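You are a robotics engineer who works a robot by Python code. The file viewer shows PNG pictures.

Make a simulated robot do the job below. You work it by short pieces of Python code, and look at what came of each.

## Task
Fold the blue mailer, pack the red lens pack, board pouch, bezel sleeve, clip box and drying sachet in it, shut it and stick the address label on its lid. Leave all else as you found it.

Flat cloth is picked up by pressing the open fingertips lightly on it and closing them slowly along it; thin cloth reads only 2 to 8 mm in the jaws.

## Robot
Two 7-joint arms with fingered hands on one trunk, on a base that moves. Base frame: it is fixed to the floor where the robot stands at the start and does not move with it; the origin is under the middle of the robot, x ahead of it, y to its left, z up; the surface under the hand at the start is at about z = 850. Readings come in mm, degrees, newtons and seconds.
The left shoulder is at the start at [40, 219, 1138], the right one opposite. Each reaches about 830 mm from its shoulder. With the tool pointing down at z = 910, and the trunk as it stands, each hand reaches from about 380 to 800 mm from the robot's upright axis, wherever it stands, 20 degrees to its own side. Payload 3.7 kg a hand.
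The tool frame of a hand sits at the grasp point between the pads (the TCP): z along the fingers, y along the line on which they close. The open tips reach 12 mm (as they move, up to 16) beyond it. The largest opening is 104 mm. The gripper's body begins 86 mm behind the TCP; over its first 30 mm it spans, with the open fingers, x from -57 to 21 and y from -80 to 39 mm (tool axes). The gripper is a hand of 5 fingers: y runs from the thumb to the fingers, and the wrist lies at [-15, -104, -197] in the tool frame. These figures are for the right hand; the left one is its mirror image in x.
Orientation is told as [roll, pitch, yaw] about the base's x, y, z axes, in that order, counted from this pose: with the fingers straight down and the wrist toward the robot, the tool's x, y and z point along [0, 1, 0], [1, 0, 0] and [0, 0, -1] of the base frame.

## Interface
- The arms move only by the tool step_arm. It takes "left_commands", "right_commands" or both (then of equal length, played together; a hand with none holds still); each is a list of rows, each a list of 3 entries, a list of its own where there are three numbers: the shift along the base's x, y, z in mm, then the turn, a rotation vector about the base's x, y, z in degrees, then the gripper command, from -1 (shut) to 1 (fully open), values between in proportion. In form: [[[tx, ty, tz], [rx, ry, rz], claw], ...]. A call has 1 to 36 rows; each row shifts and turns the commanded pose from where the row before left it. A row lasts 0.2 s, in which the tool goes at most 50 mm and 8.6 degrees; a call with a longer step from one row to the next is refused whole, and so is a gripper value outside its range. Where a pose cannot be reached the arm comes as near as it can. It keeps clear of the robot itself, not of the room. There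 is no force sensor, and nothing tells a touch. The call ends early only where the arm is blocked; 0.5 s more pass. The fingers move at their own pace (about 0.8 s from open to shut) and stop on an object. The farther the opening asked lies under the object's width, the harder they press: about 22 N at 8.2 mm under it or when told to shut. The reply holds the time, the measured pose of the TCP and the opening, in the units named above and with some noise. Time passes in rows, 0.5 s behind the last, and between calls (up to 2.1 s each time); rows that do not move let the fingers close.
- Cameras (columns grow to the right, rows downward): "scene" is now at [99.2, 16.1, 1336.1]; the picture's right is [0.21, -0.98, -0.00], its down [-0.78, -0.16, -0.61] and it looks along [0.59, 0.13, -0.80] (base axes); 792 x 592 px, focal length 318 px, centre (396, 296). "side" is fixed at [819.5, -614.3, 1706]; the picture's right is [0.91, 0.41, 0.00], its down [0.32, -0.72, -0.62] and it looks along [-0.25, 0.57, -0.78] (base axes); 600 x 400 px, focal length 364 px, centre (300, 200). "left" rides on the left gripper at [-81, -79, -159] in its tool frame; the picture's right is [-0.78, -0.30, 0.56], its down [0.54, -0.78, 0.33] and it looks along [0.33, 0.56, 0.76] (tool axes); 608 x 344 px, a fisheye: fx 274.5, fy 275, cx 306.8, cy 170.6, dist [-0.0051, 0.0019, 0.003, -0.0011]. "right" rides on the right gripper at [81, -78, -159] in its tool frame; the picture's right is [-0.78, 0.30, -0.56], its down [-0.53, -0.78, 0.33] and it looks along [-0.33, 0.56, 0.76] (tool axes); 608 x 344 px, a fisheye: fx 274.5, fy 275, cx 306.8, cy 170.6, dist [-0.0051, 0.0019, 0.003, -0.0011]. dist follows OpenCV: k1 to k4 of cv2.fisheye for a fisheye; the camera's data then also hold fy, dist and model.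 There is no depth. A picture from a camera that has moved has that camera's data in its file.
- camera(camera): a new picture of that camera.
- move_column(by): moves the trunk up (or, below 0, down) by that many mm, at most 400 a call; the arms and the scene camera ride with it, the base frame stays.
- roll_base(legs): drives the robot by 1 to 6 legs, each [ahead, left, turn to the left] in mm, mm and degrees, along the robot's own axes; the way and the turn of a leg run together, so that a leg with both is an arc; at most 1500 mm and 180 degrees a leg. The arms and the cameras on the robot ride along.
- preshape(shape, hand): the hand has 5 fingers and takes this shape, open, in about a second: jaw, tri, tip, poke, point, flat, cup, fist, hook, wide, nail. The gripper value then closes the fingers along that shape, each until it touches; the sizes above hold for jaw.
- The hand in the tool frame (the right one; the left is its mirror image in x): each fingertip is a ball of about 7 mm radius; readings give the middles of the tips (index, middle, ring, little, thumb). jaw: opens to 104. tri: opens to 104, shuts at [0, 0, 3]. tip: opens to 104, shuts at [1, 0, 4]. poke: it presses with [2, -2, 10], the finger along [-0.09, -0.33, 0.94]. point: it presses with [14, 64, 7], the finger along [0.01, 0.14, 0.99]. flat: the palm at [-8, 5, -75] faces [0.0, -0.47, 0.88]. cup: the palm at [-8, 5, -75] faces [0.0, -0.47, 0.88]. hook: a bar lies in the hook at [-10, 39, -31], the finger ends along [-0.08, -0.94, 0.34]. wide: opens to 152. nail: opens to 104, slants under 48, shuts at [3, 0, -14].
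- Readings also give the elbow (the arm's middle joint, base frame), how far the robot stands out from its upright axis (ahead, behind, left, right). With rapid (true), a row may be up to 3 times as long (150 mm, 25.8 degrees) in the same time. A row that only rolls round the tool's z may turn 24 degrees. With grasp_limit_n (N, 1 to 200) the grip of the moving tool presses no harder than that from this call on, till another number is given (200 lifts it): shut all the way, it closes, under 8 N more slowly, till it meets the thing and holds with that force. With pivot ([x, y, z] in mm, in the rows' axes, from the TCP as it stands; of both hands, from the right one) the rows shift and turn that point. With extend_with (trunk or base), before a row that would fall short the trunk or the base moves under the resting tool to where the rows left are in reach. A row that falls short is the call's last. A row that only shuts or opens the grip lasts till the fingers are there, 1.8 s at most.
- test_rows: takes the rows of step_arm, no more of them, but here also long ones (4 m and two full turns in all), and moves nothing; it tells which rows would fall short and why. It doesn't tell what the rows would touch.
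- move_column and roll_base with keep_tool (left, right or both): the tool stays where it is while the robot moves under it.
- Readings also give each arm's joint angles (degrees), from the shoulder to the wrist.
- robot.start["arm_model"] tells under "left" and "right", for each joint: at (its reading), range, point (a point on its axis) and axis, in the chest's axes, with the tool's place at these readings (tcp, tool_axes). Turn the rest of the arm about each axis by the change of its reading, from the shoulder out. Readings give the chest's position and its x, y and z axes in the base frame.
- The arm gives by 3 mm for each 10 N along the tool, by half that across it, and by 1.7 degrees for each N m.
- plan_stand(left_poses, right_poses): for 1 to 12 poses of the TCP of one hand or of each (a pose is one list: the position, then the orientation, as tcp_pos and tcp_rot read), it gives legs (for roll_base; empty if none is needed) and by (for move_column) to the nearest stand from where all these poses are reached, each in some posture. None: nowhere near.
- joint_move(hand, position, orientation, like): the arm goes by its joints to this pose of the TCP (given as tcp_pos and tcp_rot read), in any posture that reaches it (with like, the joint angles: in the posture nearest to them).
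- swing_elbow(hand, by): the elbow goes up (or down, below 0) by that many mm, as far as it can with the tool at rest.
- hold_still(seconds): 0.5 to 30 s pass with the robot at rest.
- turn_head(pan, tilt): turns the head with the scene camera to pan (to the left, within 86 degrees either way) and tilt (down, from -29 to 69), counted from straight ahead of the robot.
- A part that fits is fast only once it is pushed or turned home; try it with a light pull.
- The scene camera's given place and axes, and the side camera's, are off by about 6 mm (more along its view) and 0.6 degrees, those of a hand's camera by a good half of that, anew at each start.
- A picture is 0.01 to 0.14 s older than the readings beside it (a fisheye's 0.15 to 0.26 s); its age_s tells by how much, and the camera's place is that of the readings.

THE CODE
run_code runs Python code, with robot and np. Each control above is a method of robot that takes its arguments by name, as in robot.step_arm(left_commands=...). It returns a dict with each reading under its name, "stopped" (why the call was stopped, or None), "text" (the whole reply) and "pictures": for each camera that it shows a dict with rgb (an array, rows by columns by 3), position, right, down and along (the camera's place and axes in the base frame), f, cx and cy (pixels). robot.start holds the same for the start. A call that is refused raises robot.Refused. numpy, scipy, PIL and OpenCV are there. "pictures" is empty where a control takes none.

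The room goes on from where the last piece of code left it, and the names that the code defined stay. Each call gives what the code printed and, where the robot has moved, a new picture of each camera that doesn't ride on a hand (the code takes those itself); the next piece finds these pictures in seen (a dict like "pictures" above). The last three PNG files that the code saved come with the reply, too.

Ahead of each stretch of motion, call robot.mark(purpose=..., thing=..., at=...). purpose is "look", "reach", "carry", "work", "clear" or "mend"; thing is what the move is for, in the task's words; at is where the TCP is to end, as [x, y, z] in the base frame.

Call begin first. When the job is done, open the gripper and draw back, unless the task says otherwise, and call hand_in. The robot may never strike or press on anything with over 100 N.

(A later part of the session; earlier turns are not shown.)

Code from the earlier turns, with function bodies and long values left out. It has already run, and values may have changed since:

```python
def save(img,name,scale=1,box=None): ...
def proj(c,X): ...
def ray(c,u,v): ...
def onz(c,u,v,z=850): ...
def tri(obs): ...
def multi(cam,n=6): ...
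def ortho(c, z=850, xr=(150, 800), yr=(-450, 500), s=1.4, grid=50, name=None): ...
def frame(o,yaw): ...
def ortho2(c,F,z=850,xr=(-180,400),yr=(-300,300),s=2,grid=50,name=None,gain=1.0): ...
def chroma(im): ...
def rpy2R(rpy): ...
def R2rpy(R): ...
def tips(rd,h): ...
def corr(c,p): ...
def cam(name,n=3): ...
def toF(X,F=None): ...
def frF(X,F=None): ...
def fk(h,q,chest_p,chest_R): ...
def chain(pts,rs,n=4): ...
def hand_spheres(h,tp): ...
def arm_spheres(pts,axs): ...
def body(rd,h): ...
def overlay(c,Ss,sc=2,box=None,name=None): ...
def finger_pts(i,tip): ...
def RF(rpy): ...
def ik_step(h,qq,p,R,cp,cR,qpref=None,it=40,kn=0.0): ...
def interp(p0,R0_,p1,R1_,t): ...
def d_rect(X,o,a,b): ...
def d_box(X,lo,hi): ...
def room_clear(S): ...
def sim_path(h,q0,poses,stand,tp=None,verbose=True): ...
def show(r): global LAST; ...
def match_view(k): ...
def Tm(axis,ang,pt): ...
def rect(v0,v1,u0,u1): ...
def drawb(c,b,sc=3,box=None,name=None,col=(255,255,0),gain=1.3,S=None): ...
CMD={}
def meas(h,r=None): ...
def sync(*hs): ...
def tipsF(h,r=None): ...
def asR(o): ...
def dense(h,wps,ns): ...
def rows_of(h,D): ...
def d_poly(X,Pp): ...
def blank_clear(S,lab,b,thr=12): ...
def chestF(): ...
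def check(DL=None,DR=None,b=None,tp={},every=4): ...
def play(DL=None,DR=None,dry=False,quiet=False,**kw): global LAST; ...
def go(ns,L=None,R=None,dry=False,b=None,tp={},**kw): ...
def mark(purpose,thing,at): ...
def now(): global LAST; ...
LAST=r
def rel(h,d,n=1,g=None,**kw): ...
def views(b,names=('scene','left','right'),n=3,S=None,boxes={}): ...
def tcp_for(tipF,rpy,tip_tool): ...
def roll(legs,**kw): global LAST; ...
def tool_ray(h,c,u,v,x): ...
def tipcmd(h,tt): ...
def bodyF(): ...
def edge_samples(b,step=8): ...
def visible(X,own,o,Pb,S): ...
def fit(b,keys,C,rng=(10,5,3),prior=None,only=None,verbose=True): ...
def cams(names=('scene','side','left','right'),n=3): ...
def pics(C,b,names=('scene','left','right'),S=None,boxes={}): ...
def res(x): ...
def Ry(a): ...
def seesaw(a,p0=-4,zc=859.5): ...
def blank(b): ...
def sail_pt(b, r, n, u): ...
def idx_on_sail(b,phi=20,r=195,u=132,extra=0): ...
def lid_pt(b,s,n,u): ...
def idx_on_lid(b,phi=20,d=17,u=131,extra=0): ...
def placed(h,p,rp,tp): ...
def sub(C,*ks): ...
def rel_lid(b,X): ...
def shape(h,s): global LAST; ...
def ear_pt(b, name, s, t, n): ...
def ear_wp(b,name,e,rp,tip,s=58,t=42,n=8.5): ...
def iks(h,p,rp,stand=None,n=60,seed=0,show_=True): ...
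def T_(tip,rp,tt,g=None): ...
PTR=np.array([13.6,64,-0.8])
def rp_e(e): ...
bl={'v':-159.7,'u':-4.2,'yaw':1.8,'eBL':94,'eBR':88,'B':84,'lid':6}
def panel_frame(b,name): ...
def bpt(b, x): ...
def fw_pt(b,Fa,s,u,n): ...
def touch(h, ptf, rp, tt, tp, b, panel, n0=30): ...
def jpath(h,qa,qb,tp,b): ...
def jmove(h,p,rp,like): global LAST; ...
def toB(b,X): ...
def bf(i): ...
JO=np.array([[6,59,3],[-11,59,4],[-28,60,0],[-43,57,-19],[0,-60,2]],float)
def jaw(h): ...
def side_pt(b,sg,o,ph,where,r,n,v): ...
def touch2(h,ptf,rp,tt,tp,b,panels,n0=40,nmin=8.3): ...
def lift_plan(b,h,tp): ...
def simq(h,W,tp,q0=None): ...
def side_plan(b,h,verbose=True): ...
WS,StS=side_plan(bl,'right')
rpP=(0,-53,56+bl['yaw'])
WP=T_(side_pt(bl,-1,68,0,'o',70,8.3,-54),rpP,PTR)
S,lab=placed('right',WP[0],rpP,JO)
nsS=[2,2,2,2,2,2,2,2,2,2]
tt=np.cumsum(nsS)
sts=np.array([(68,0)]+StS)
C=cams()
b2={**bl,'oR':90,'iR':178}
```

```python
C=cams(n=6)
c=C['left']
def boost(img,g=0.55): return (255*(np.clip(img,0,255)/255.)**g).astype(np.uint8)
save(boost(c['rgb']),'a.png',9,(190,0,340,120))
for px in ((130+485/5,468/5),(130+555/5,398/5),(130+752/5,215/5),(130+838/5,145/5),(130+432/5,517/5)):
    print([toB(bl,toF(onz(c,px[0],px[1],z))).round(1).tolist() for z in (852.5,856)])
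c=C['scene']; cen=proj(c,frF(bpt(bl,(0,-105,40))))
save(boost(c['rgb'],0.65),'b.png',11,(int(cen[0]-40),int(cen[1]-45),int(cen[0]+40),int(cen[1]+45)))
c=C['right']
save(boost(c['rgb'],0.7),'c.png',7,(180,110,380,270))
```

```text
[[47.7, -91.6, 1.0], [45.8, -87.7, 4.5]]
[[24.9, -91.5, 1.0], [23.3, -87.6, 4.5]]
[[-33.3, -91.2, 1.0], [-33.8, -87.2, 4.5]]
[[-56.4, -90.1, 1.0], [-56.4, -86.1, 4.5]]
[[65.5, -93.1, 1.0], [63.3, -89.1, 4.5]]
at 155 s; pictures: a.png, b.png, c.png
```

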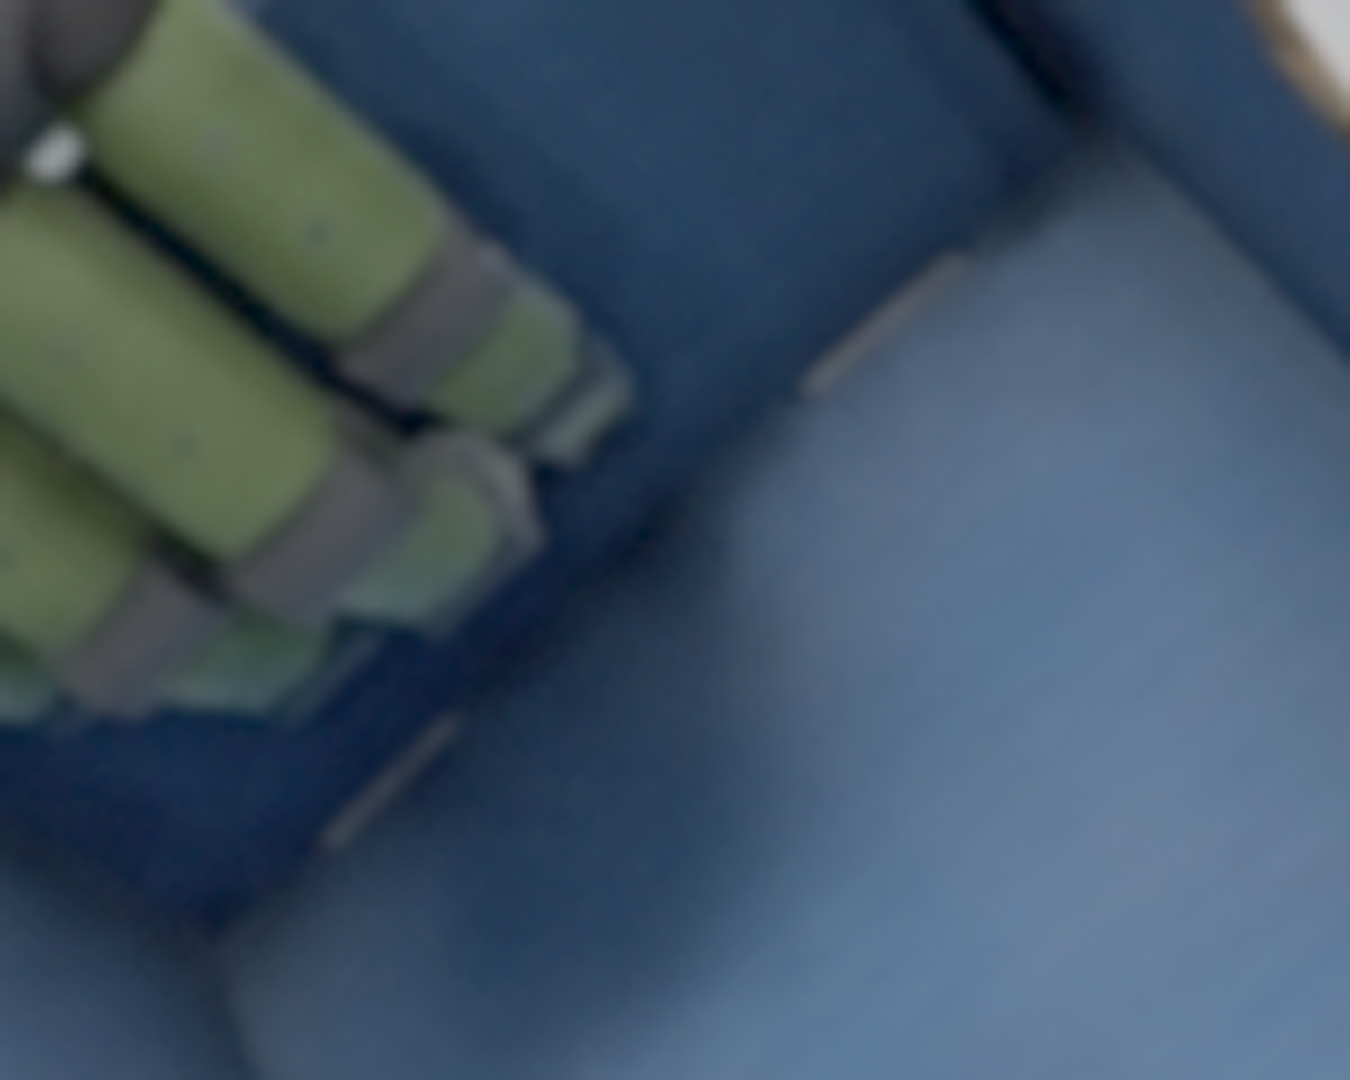

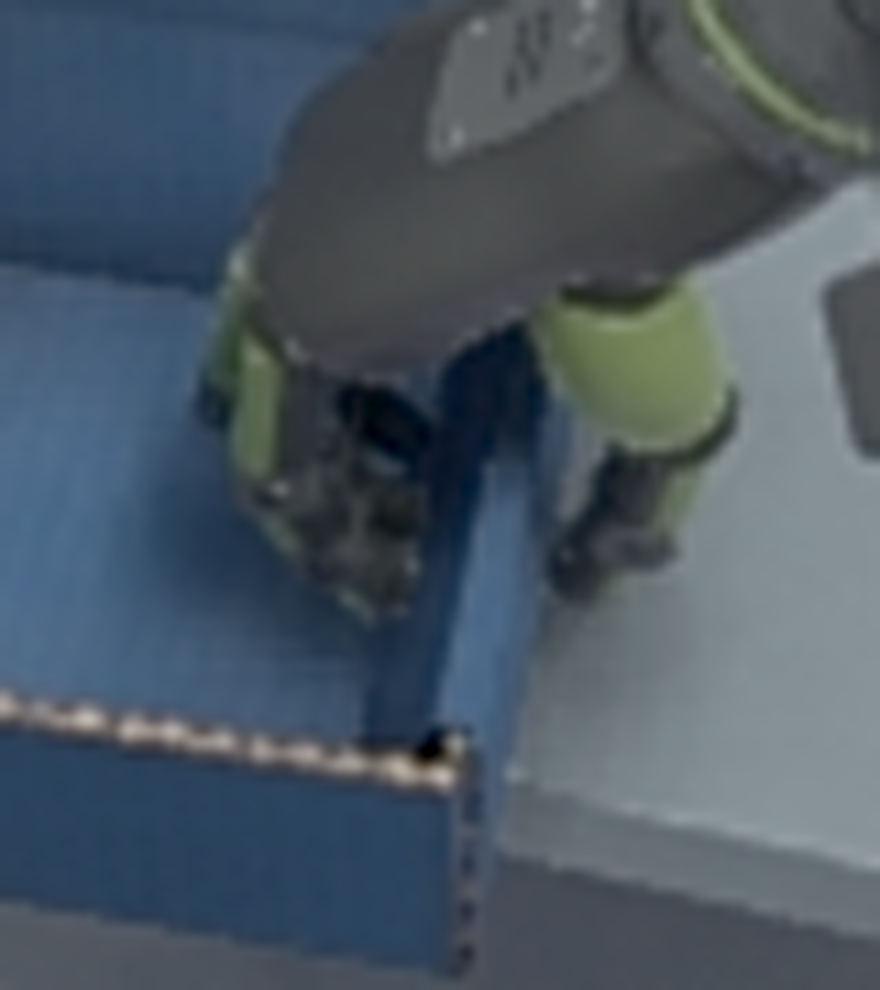

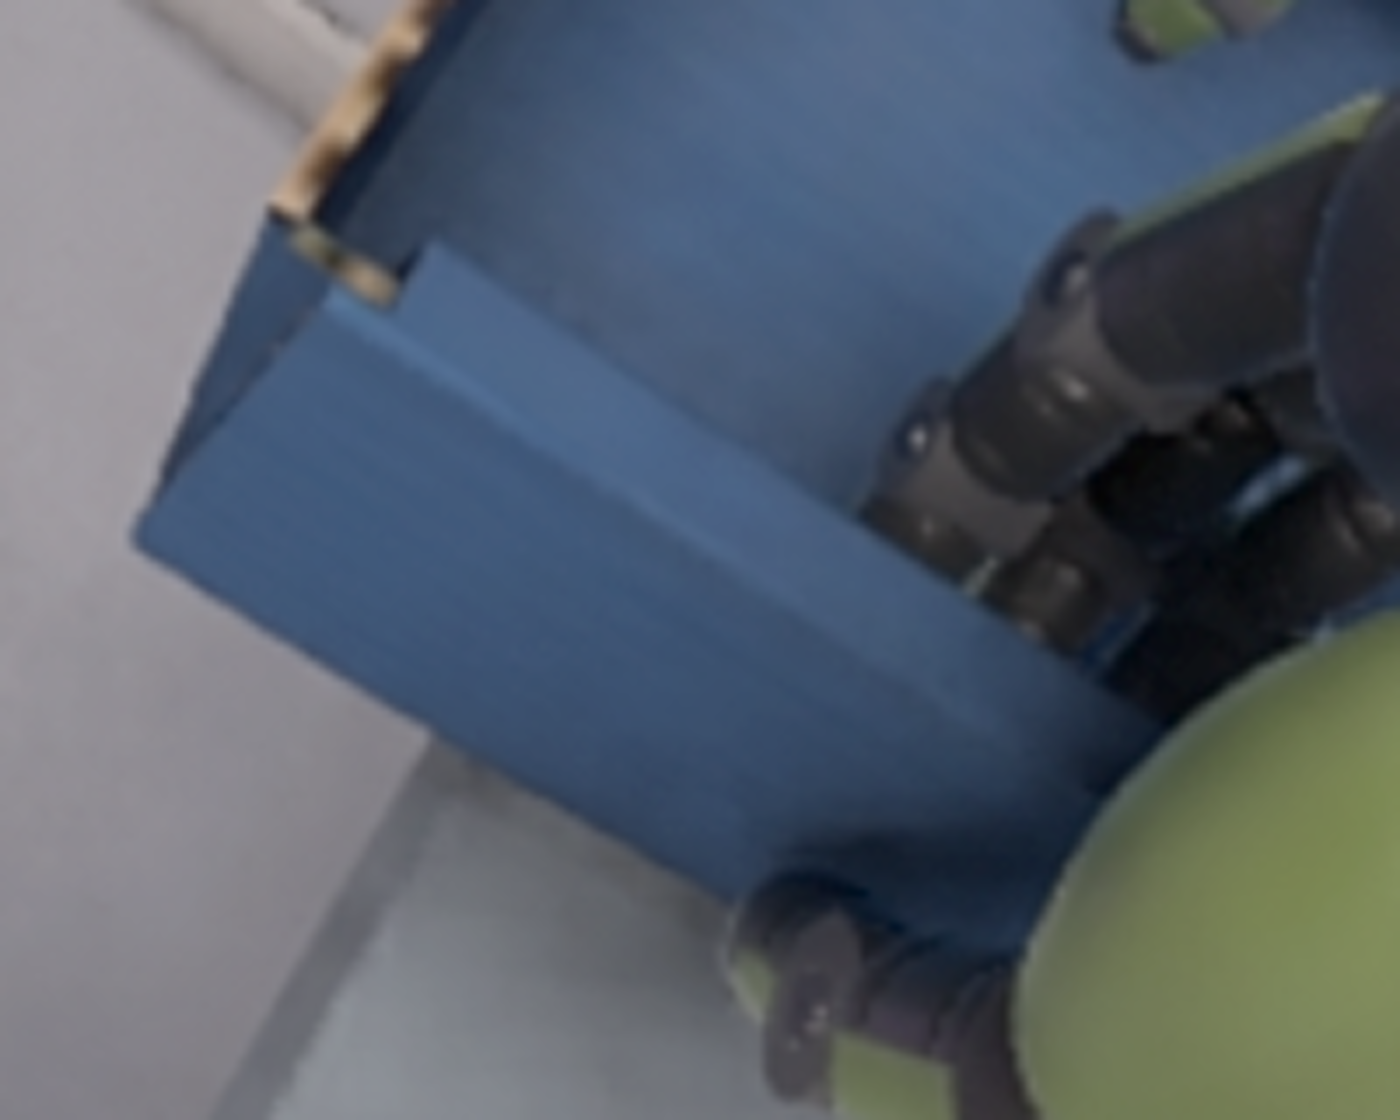

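```python
mark("work","right side wall of the mailer: press the tabs into the slots",CMD['right'][0])
r=go([3],R=[(None,None,-1)],grasp_limit_n=200)
print([toB(bl,t).round(1).tolist() for t in tipsF('right')],LAST['right_fingertips'])
C=cams(n=4)
save(boost(C['left']['rgb']),'a.png',9,(190,0,340,120))
save(boost(C['right']['rgb'],0.7),'c.png',7,(180,110,380,270))
```

```text
t=156.5 stopped=None
 left: F [-140.1   76.7  873. ] rpy [  0.1  13.  -88.1] open 96.1 point elb [-413.  192. 1056.] q [ 44  40 -34  75  74 -92 -72]
 right: F [-152.8 -123.6  885.7] rpy [ 0.1  5.6 94.6] open 21.7 jaw elb [-276. -427. 1231.] q [  92    0 -123   65  -44   38  127]
 robot F [-638. -224.] hd 0.7 chest z 1224.6
 right joints allow a turn about the tool's z of: [30.0, -40.0]
 dev {'left': [1.7, -0.3, 8.2], 'right': [0.3, 1.8, 1.2]}
[[-11.0, -95.8, 28.8], [5.1, -94.3, 28.4], [21.7, -91.9, 31.1], [37.2, -96.9, 44.5], [-5.1, -126.6, 34.0]] [[5.4, 17.8, 3.7], [-10.7, 19.2, 3.9], [-27.3, 21.3, 1.0], [-42.8, 15.0, -11.9], [-0.4, -13.4, 1.5]]
at 158 s; pictures: scene, side, a.png, c.png
```

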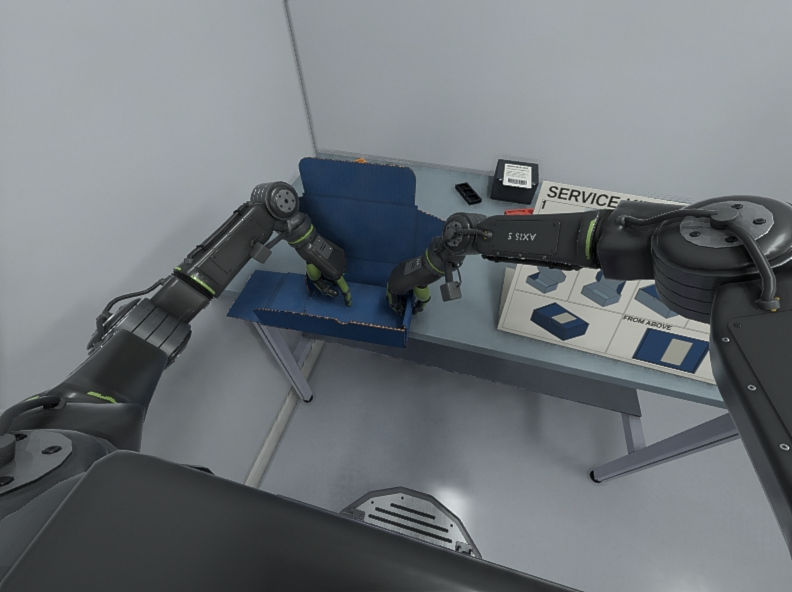

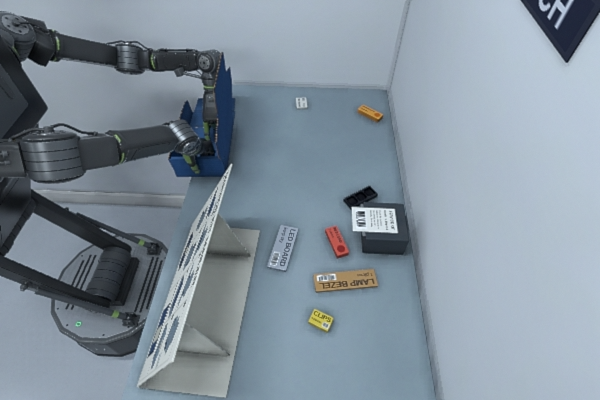

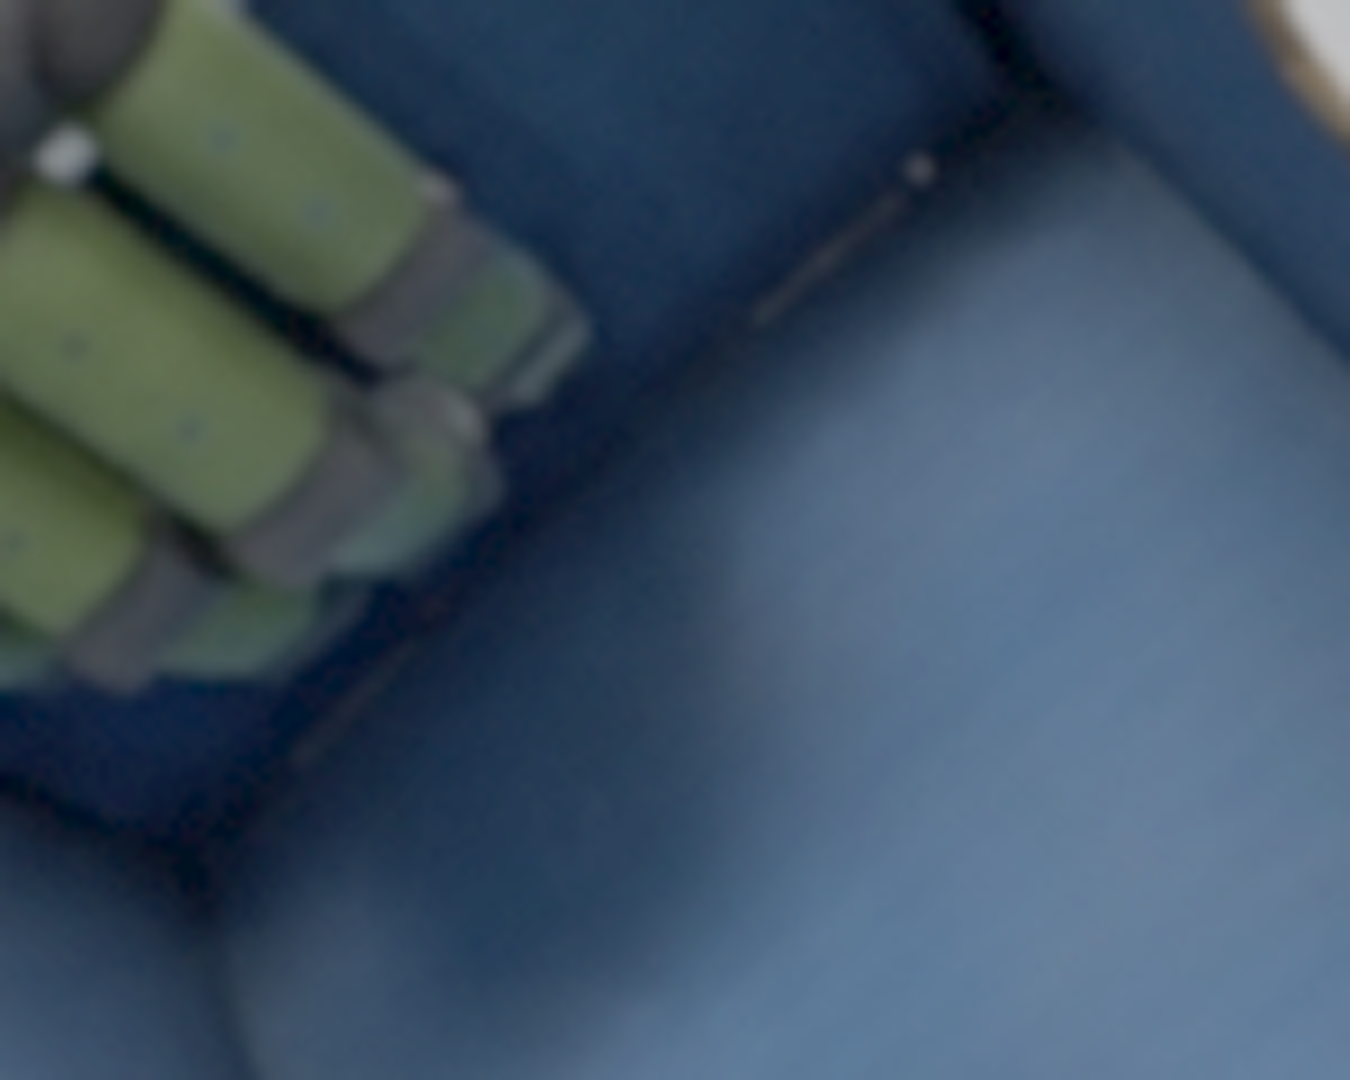

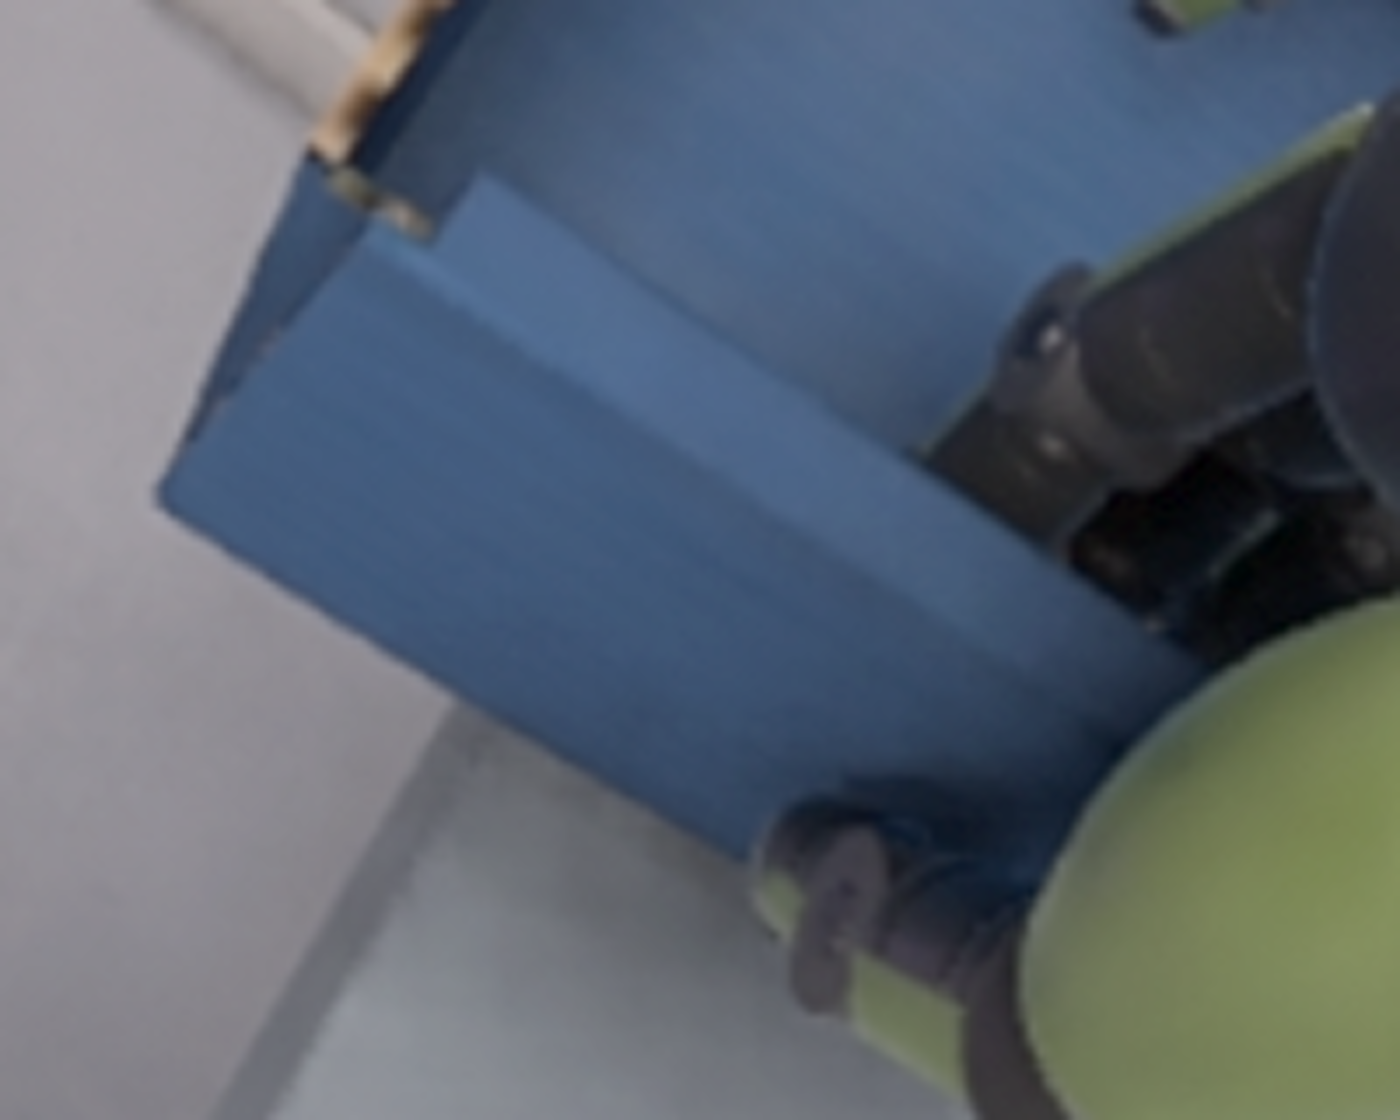

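```python
c=C['left']
for nm,px in (('dot',(190+920/9,170/9)),('tab a',(190+760/9,320/9)),('tab b',(190+900/9,200/9)),('tab2 a',(190+300/9,760/9)),('tab2 b',(190+420/9,645/9)),('slot earlier',(678/2.4,62/2.4)),('slot e2',(703/2.4,43/2.4))):
    print(nm,[toB(bl,toF(onz(c,px[0],px[1],z))).round(1).tolist() for z in (852.5,854.5)])
for uu in (-110.5,-115.5):
    print(uu,[((proj(c,frF(bpt(bl,(v,uu,1))))-np.array([190,0]))*9).round().tolist() for v in (-56,-25,25,56)])
C=cams(n=8)
save(boost(C['left']['rgb'],0.45),'a.png',12,(205,0,315,100))
c=C['scene']; cen=proj(c,frF(bpt(bl,(0,-105,40))))
save(boost(c['rgb'],0.65),'b.png',11,(int(cen[0]-40),int(cen[1]-45),int(cen[0]+40),int(cen[1]+45)))
```

```text
dot [[-59.1, -112.7, 1.0], [-59.1, -110.2, 3.0]]
tab a [[-32.4, -111.2, 1.0], [-32.7, -108.8, 3.0]]
tab b [[-54.9, -110.8, 1.0], [-54.9, -108.4, 3.0]]
tab2 a [[49.1, -111.8, 1.0], [48.0, -109.3, 3.0]]
tab2 b [[26.6, -110.7, 1.0], [25.7, -108.3, 3.0]]
slot earlier [[-46.1, -114.6, 1.0], [-46.2, -112.2, 3.0]]
slot e2 [[-60.4, -113.2, 1.0], [-60.4, -110.7, 3.0]]
-110.5 [[908.0, 195.0], [717.0, 364.0], [429.0, 637.0], [268.0, 802.0]]
-115.5 [[891.0, 176.0], [702.0, 343.0], [418.0, 614.0], [258.0, 779.0]]
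at 158 s; pictures: a.png, b.png
```

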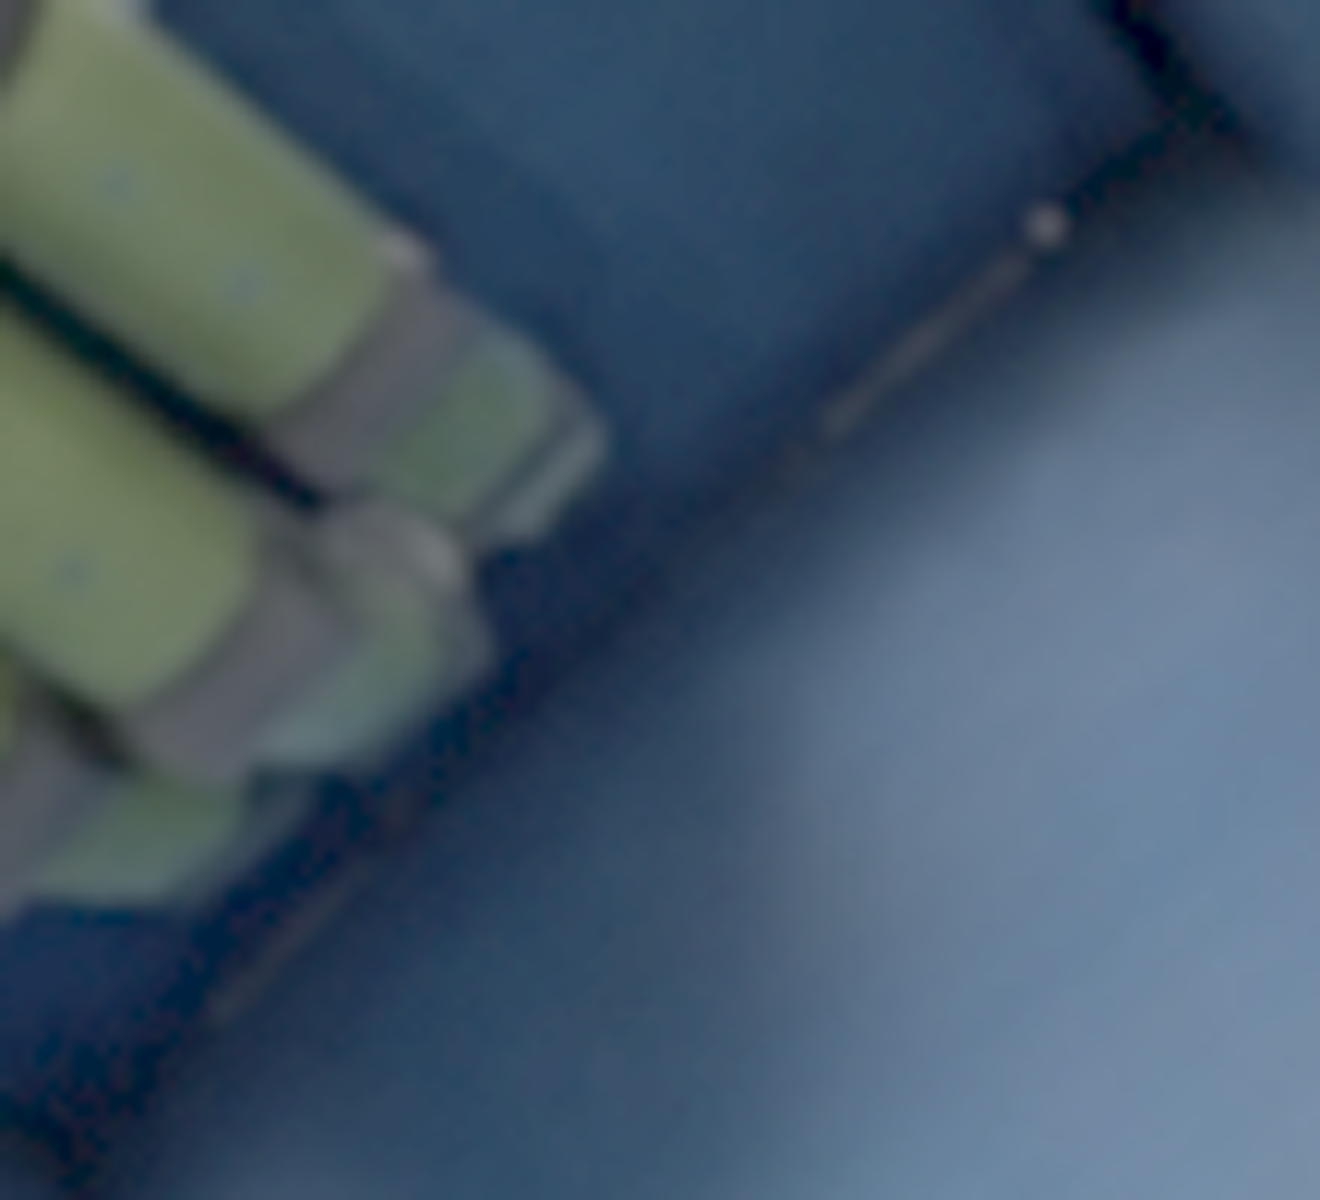

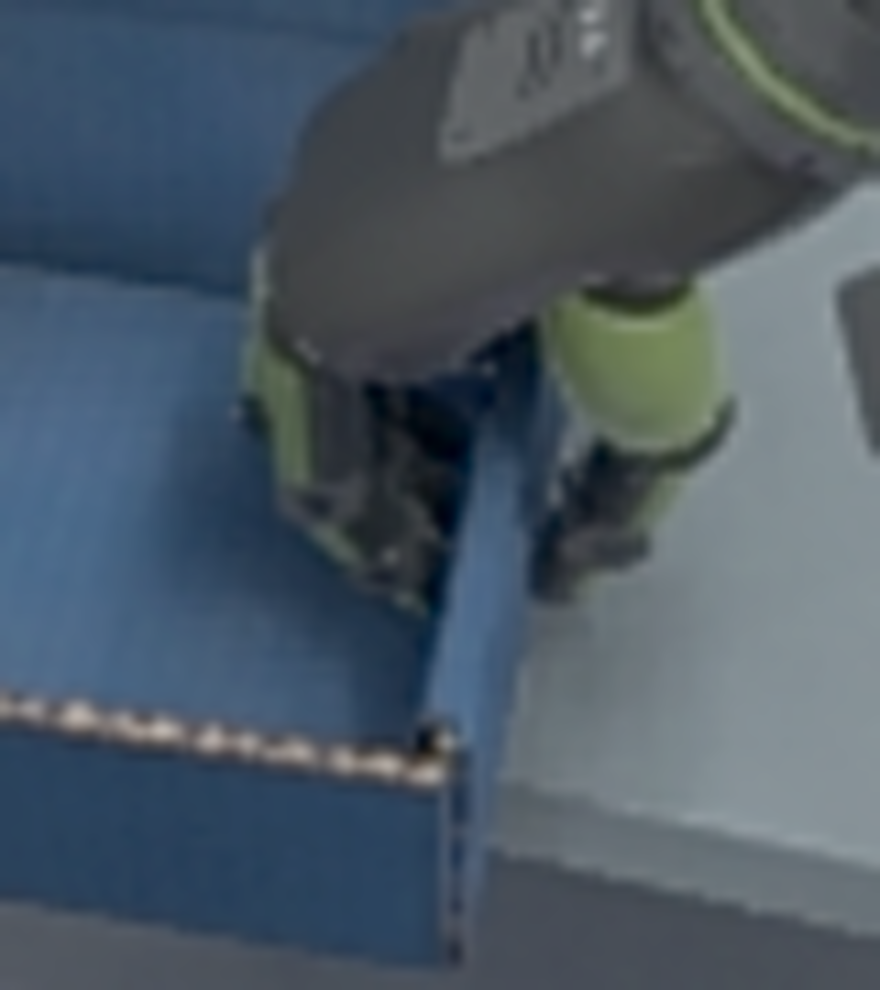

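```python
r=robot.hold_still(seconds=0.5); show(r)
print([toB(bl,t).round(1).tolist() for t in tipsF('right')],LAST['right_fingertips'])
C=cams(n=6)
save(boost(C['left']['rgb'],0.45),'a.png',12,(205,0,315,100))
```

```text
t=158.2 stopped=None
 left: F [-139.2   74.8  872.6] rpy [  0.1  13.1 -88.1] open 96.1 point elb [-413.  192. 1056.] q [ 44  40 -34  75  74 -92 -72]
 right: F [-151.6 -128.1  883.9] rpy [ 0.1  5.8 94.6] open 12.2 jaw elb [-276. -428. 1226.] q [  92    0 -124   65  -44   38  127]
 robot F [-638. -224.] hd 0.6 chest z 1224.5
[[-10.0, -107.2, 28.3], [5.4, -107.6, 29.3], [22.8, -104.1, 31.7], [36.7, -105.9, 43.6], [-6.3, -126.1, 32.4]] [[5.3, 10.8, 3.0], [-10.1, 10.3, 2.1], [-27.5, 13.5, -0.7], [-41.3, 10.4, -12.4], [1.7, -8.4, 0.9]]
at 158 s; pictures: scene, side, a.png
```

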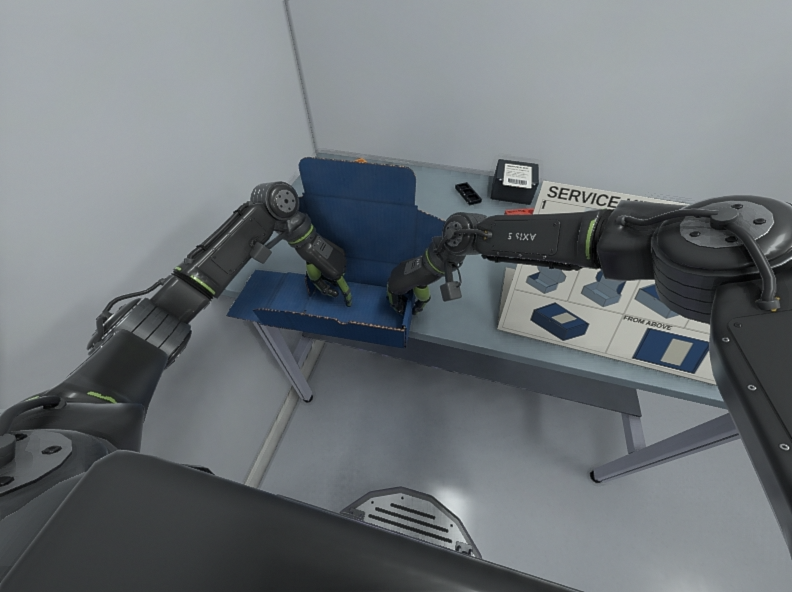

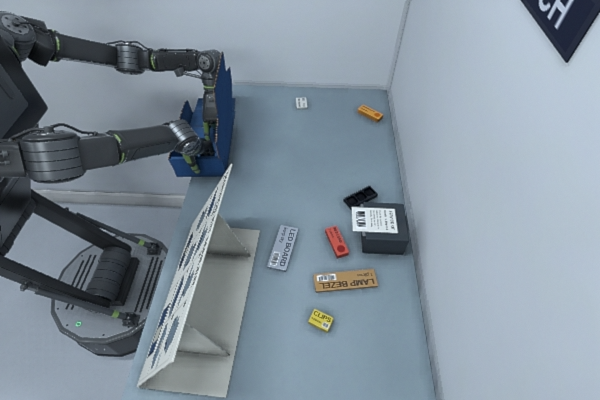

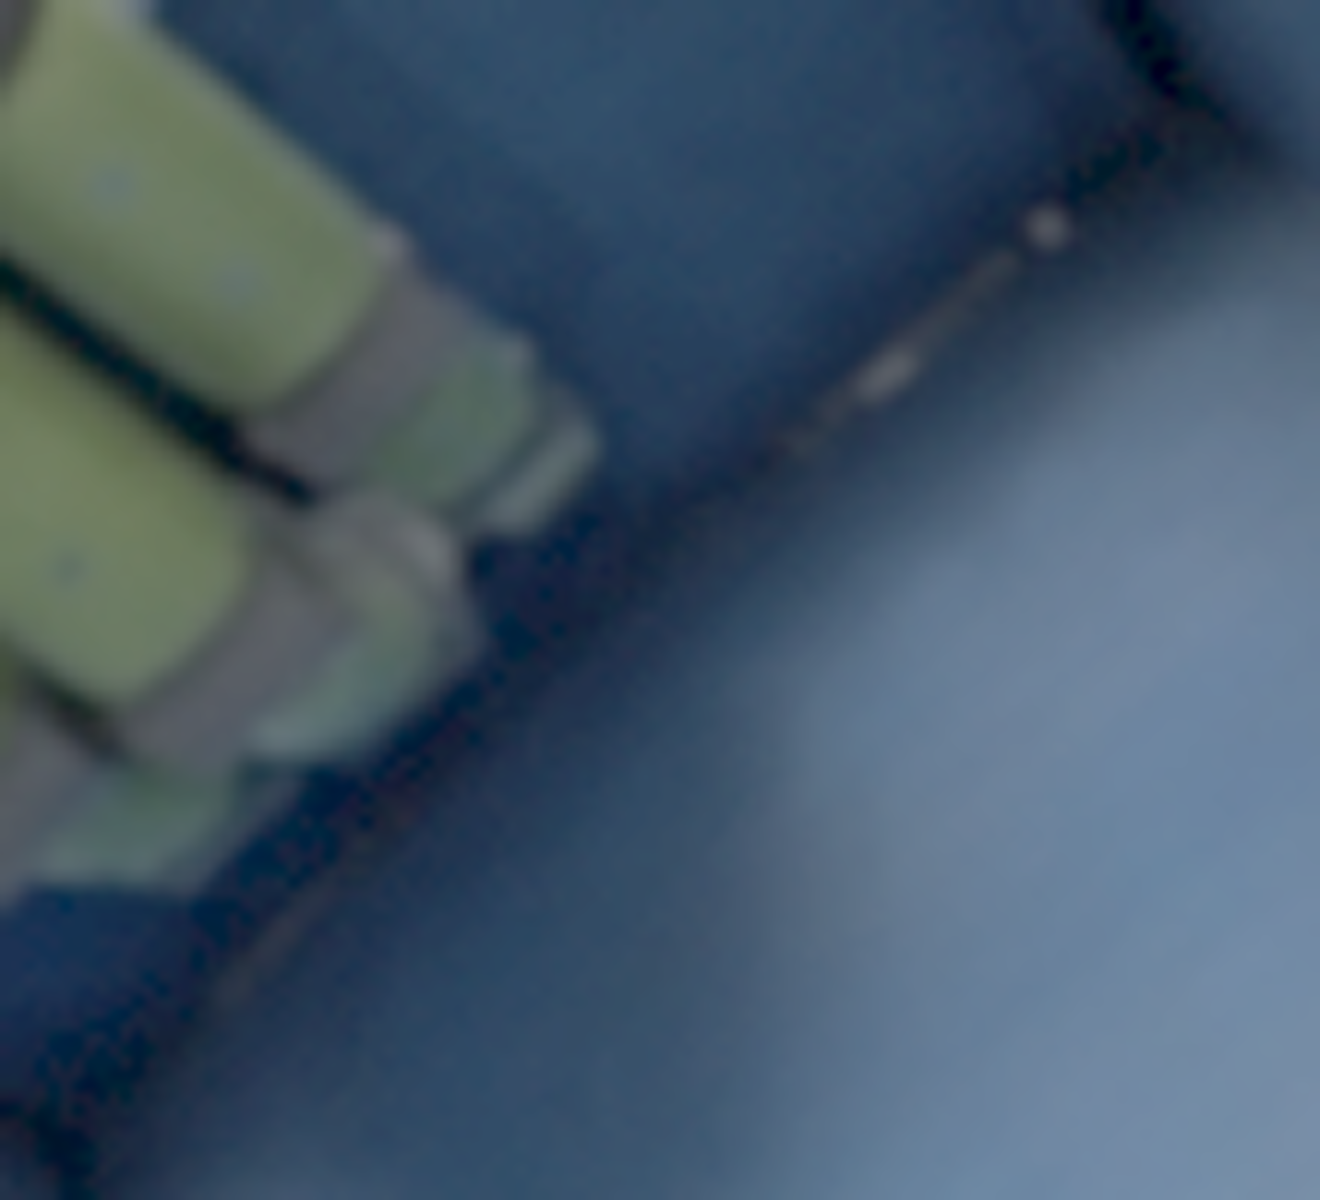

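```python
mark("clear","right side wall of the mailer",CMD['right'][0])
r=go([3,2],R=[(None,None,-1),(None,None,-0.25)])
C=cams(n=6)
save(boost(C['left']['rgb'],0.45),'a.png',12,(205,0,315,100))
save(boost(C['right']['rgb'],0.7),'c.png',7,(180,110,380,270))
c=C['scene']; cen=proj(c,frF(bpt(bl,(0,-105,40))))
save(boost(c['rgb'],0.65),'b.png',11,(int(cen[0]-40),int(cen[1]-45),int(cen[0]+40),int(cen[1]+45)))
print([toB(bl,t).round(1).tolist() for t in tipsF('right')])
```

```text
t=161.1 stopped=None
 left: F [-139.4   76.1  873.3] rpy [  0.1  13.  -88.1] open 96.1 point elb [-413.  192. 1056.] q [ 44  40 -34  75  74 -92 -72]
 right: F [-155.2 -124.6  885.6] rpy [ 0.1  5.7 94.5] open 39.0 jaw elb [-280. -425. 1230.] q [  93    0 -124   66  -44   38  127]
 robot F [-638. -224.] hd 0.7 chest z 1225.9
 right joints allow a turn about the tool's z of: [20.0, -40.0]
 dev {'left': [2.4, -0.9, 8.5], 'right': [-2.0, 0.8, 1.1]}
[[-15.5, -89.1, 28.1], [3.4, -88.7, 28.1], [19.4, -86.5, 31.4], [33.5, -83.3, 43.0], [-8.7, -142.3, 33.2]]
at 161 s; pictures: scene, side, a.png, c.png, b.png
```

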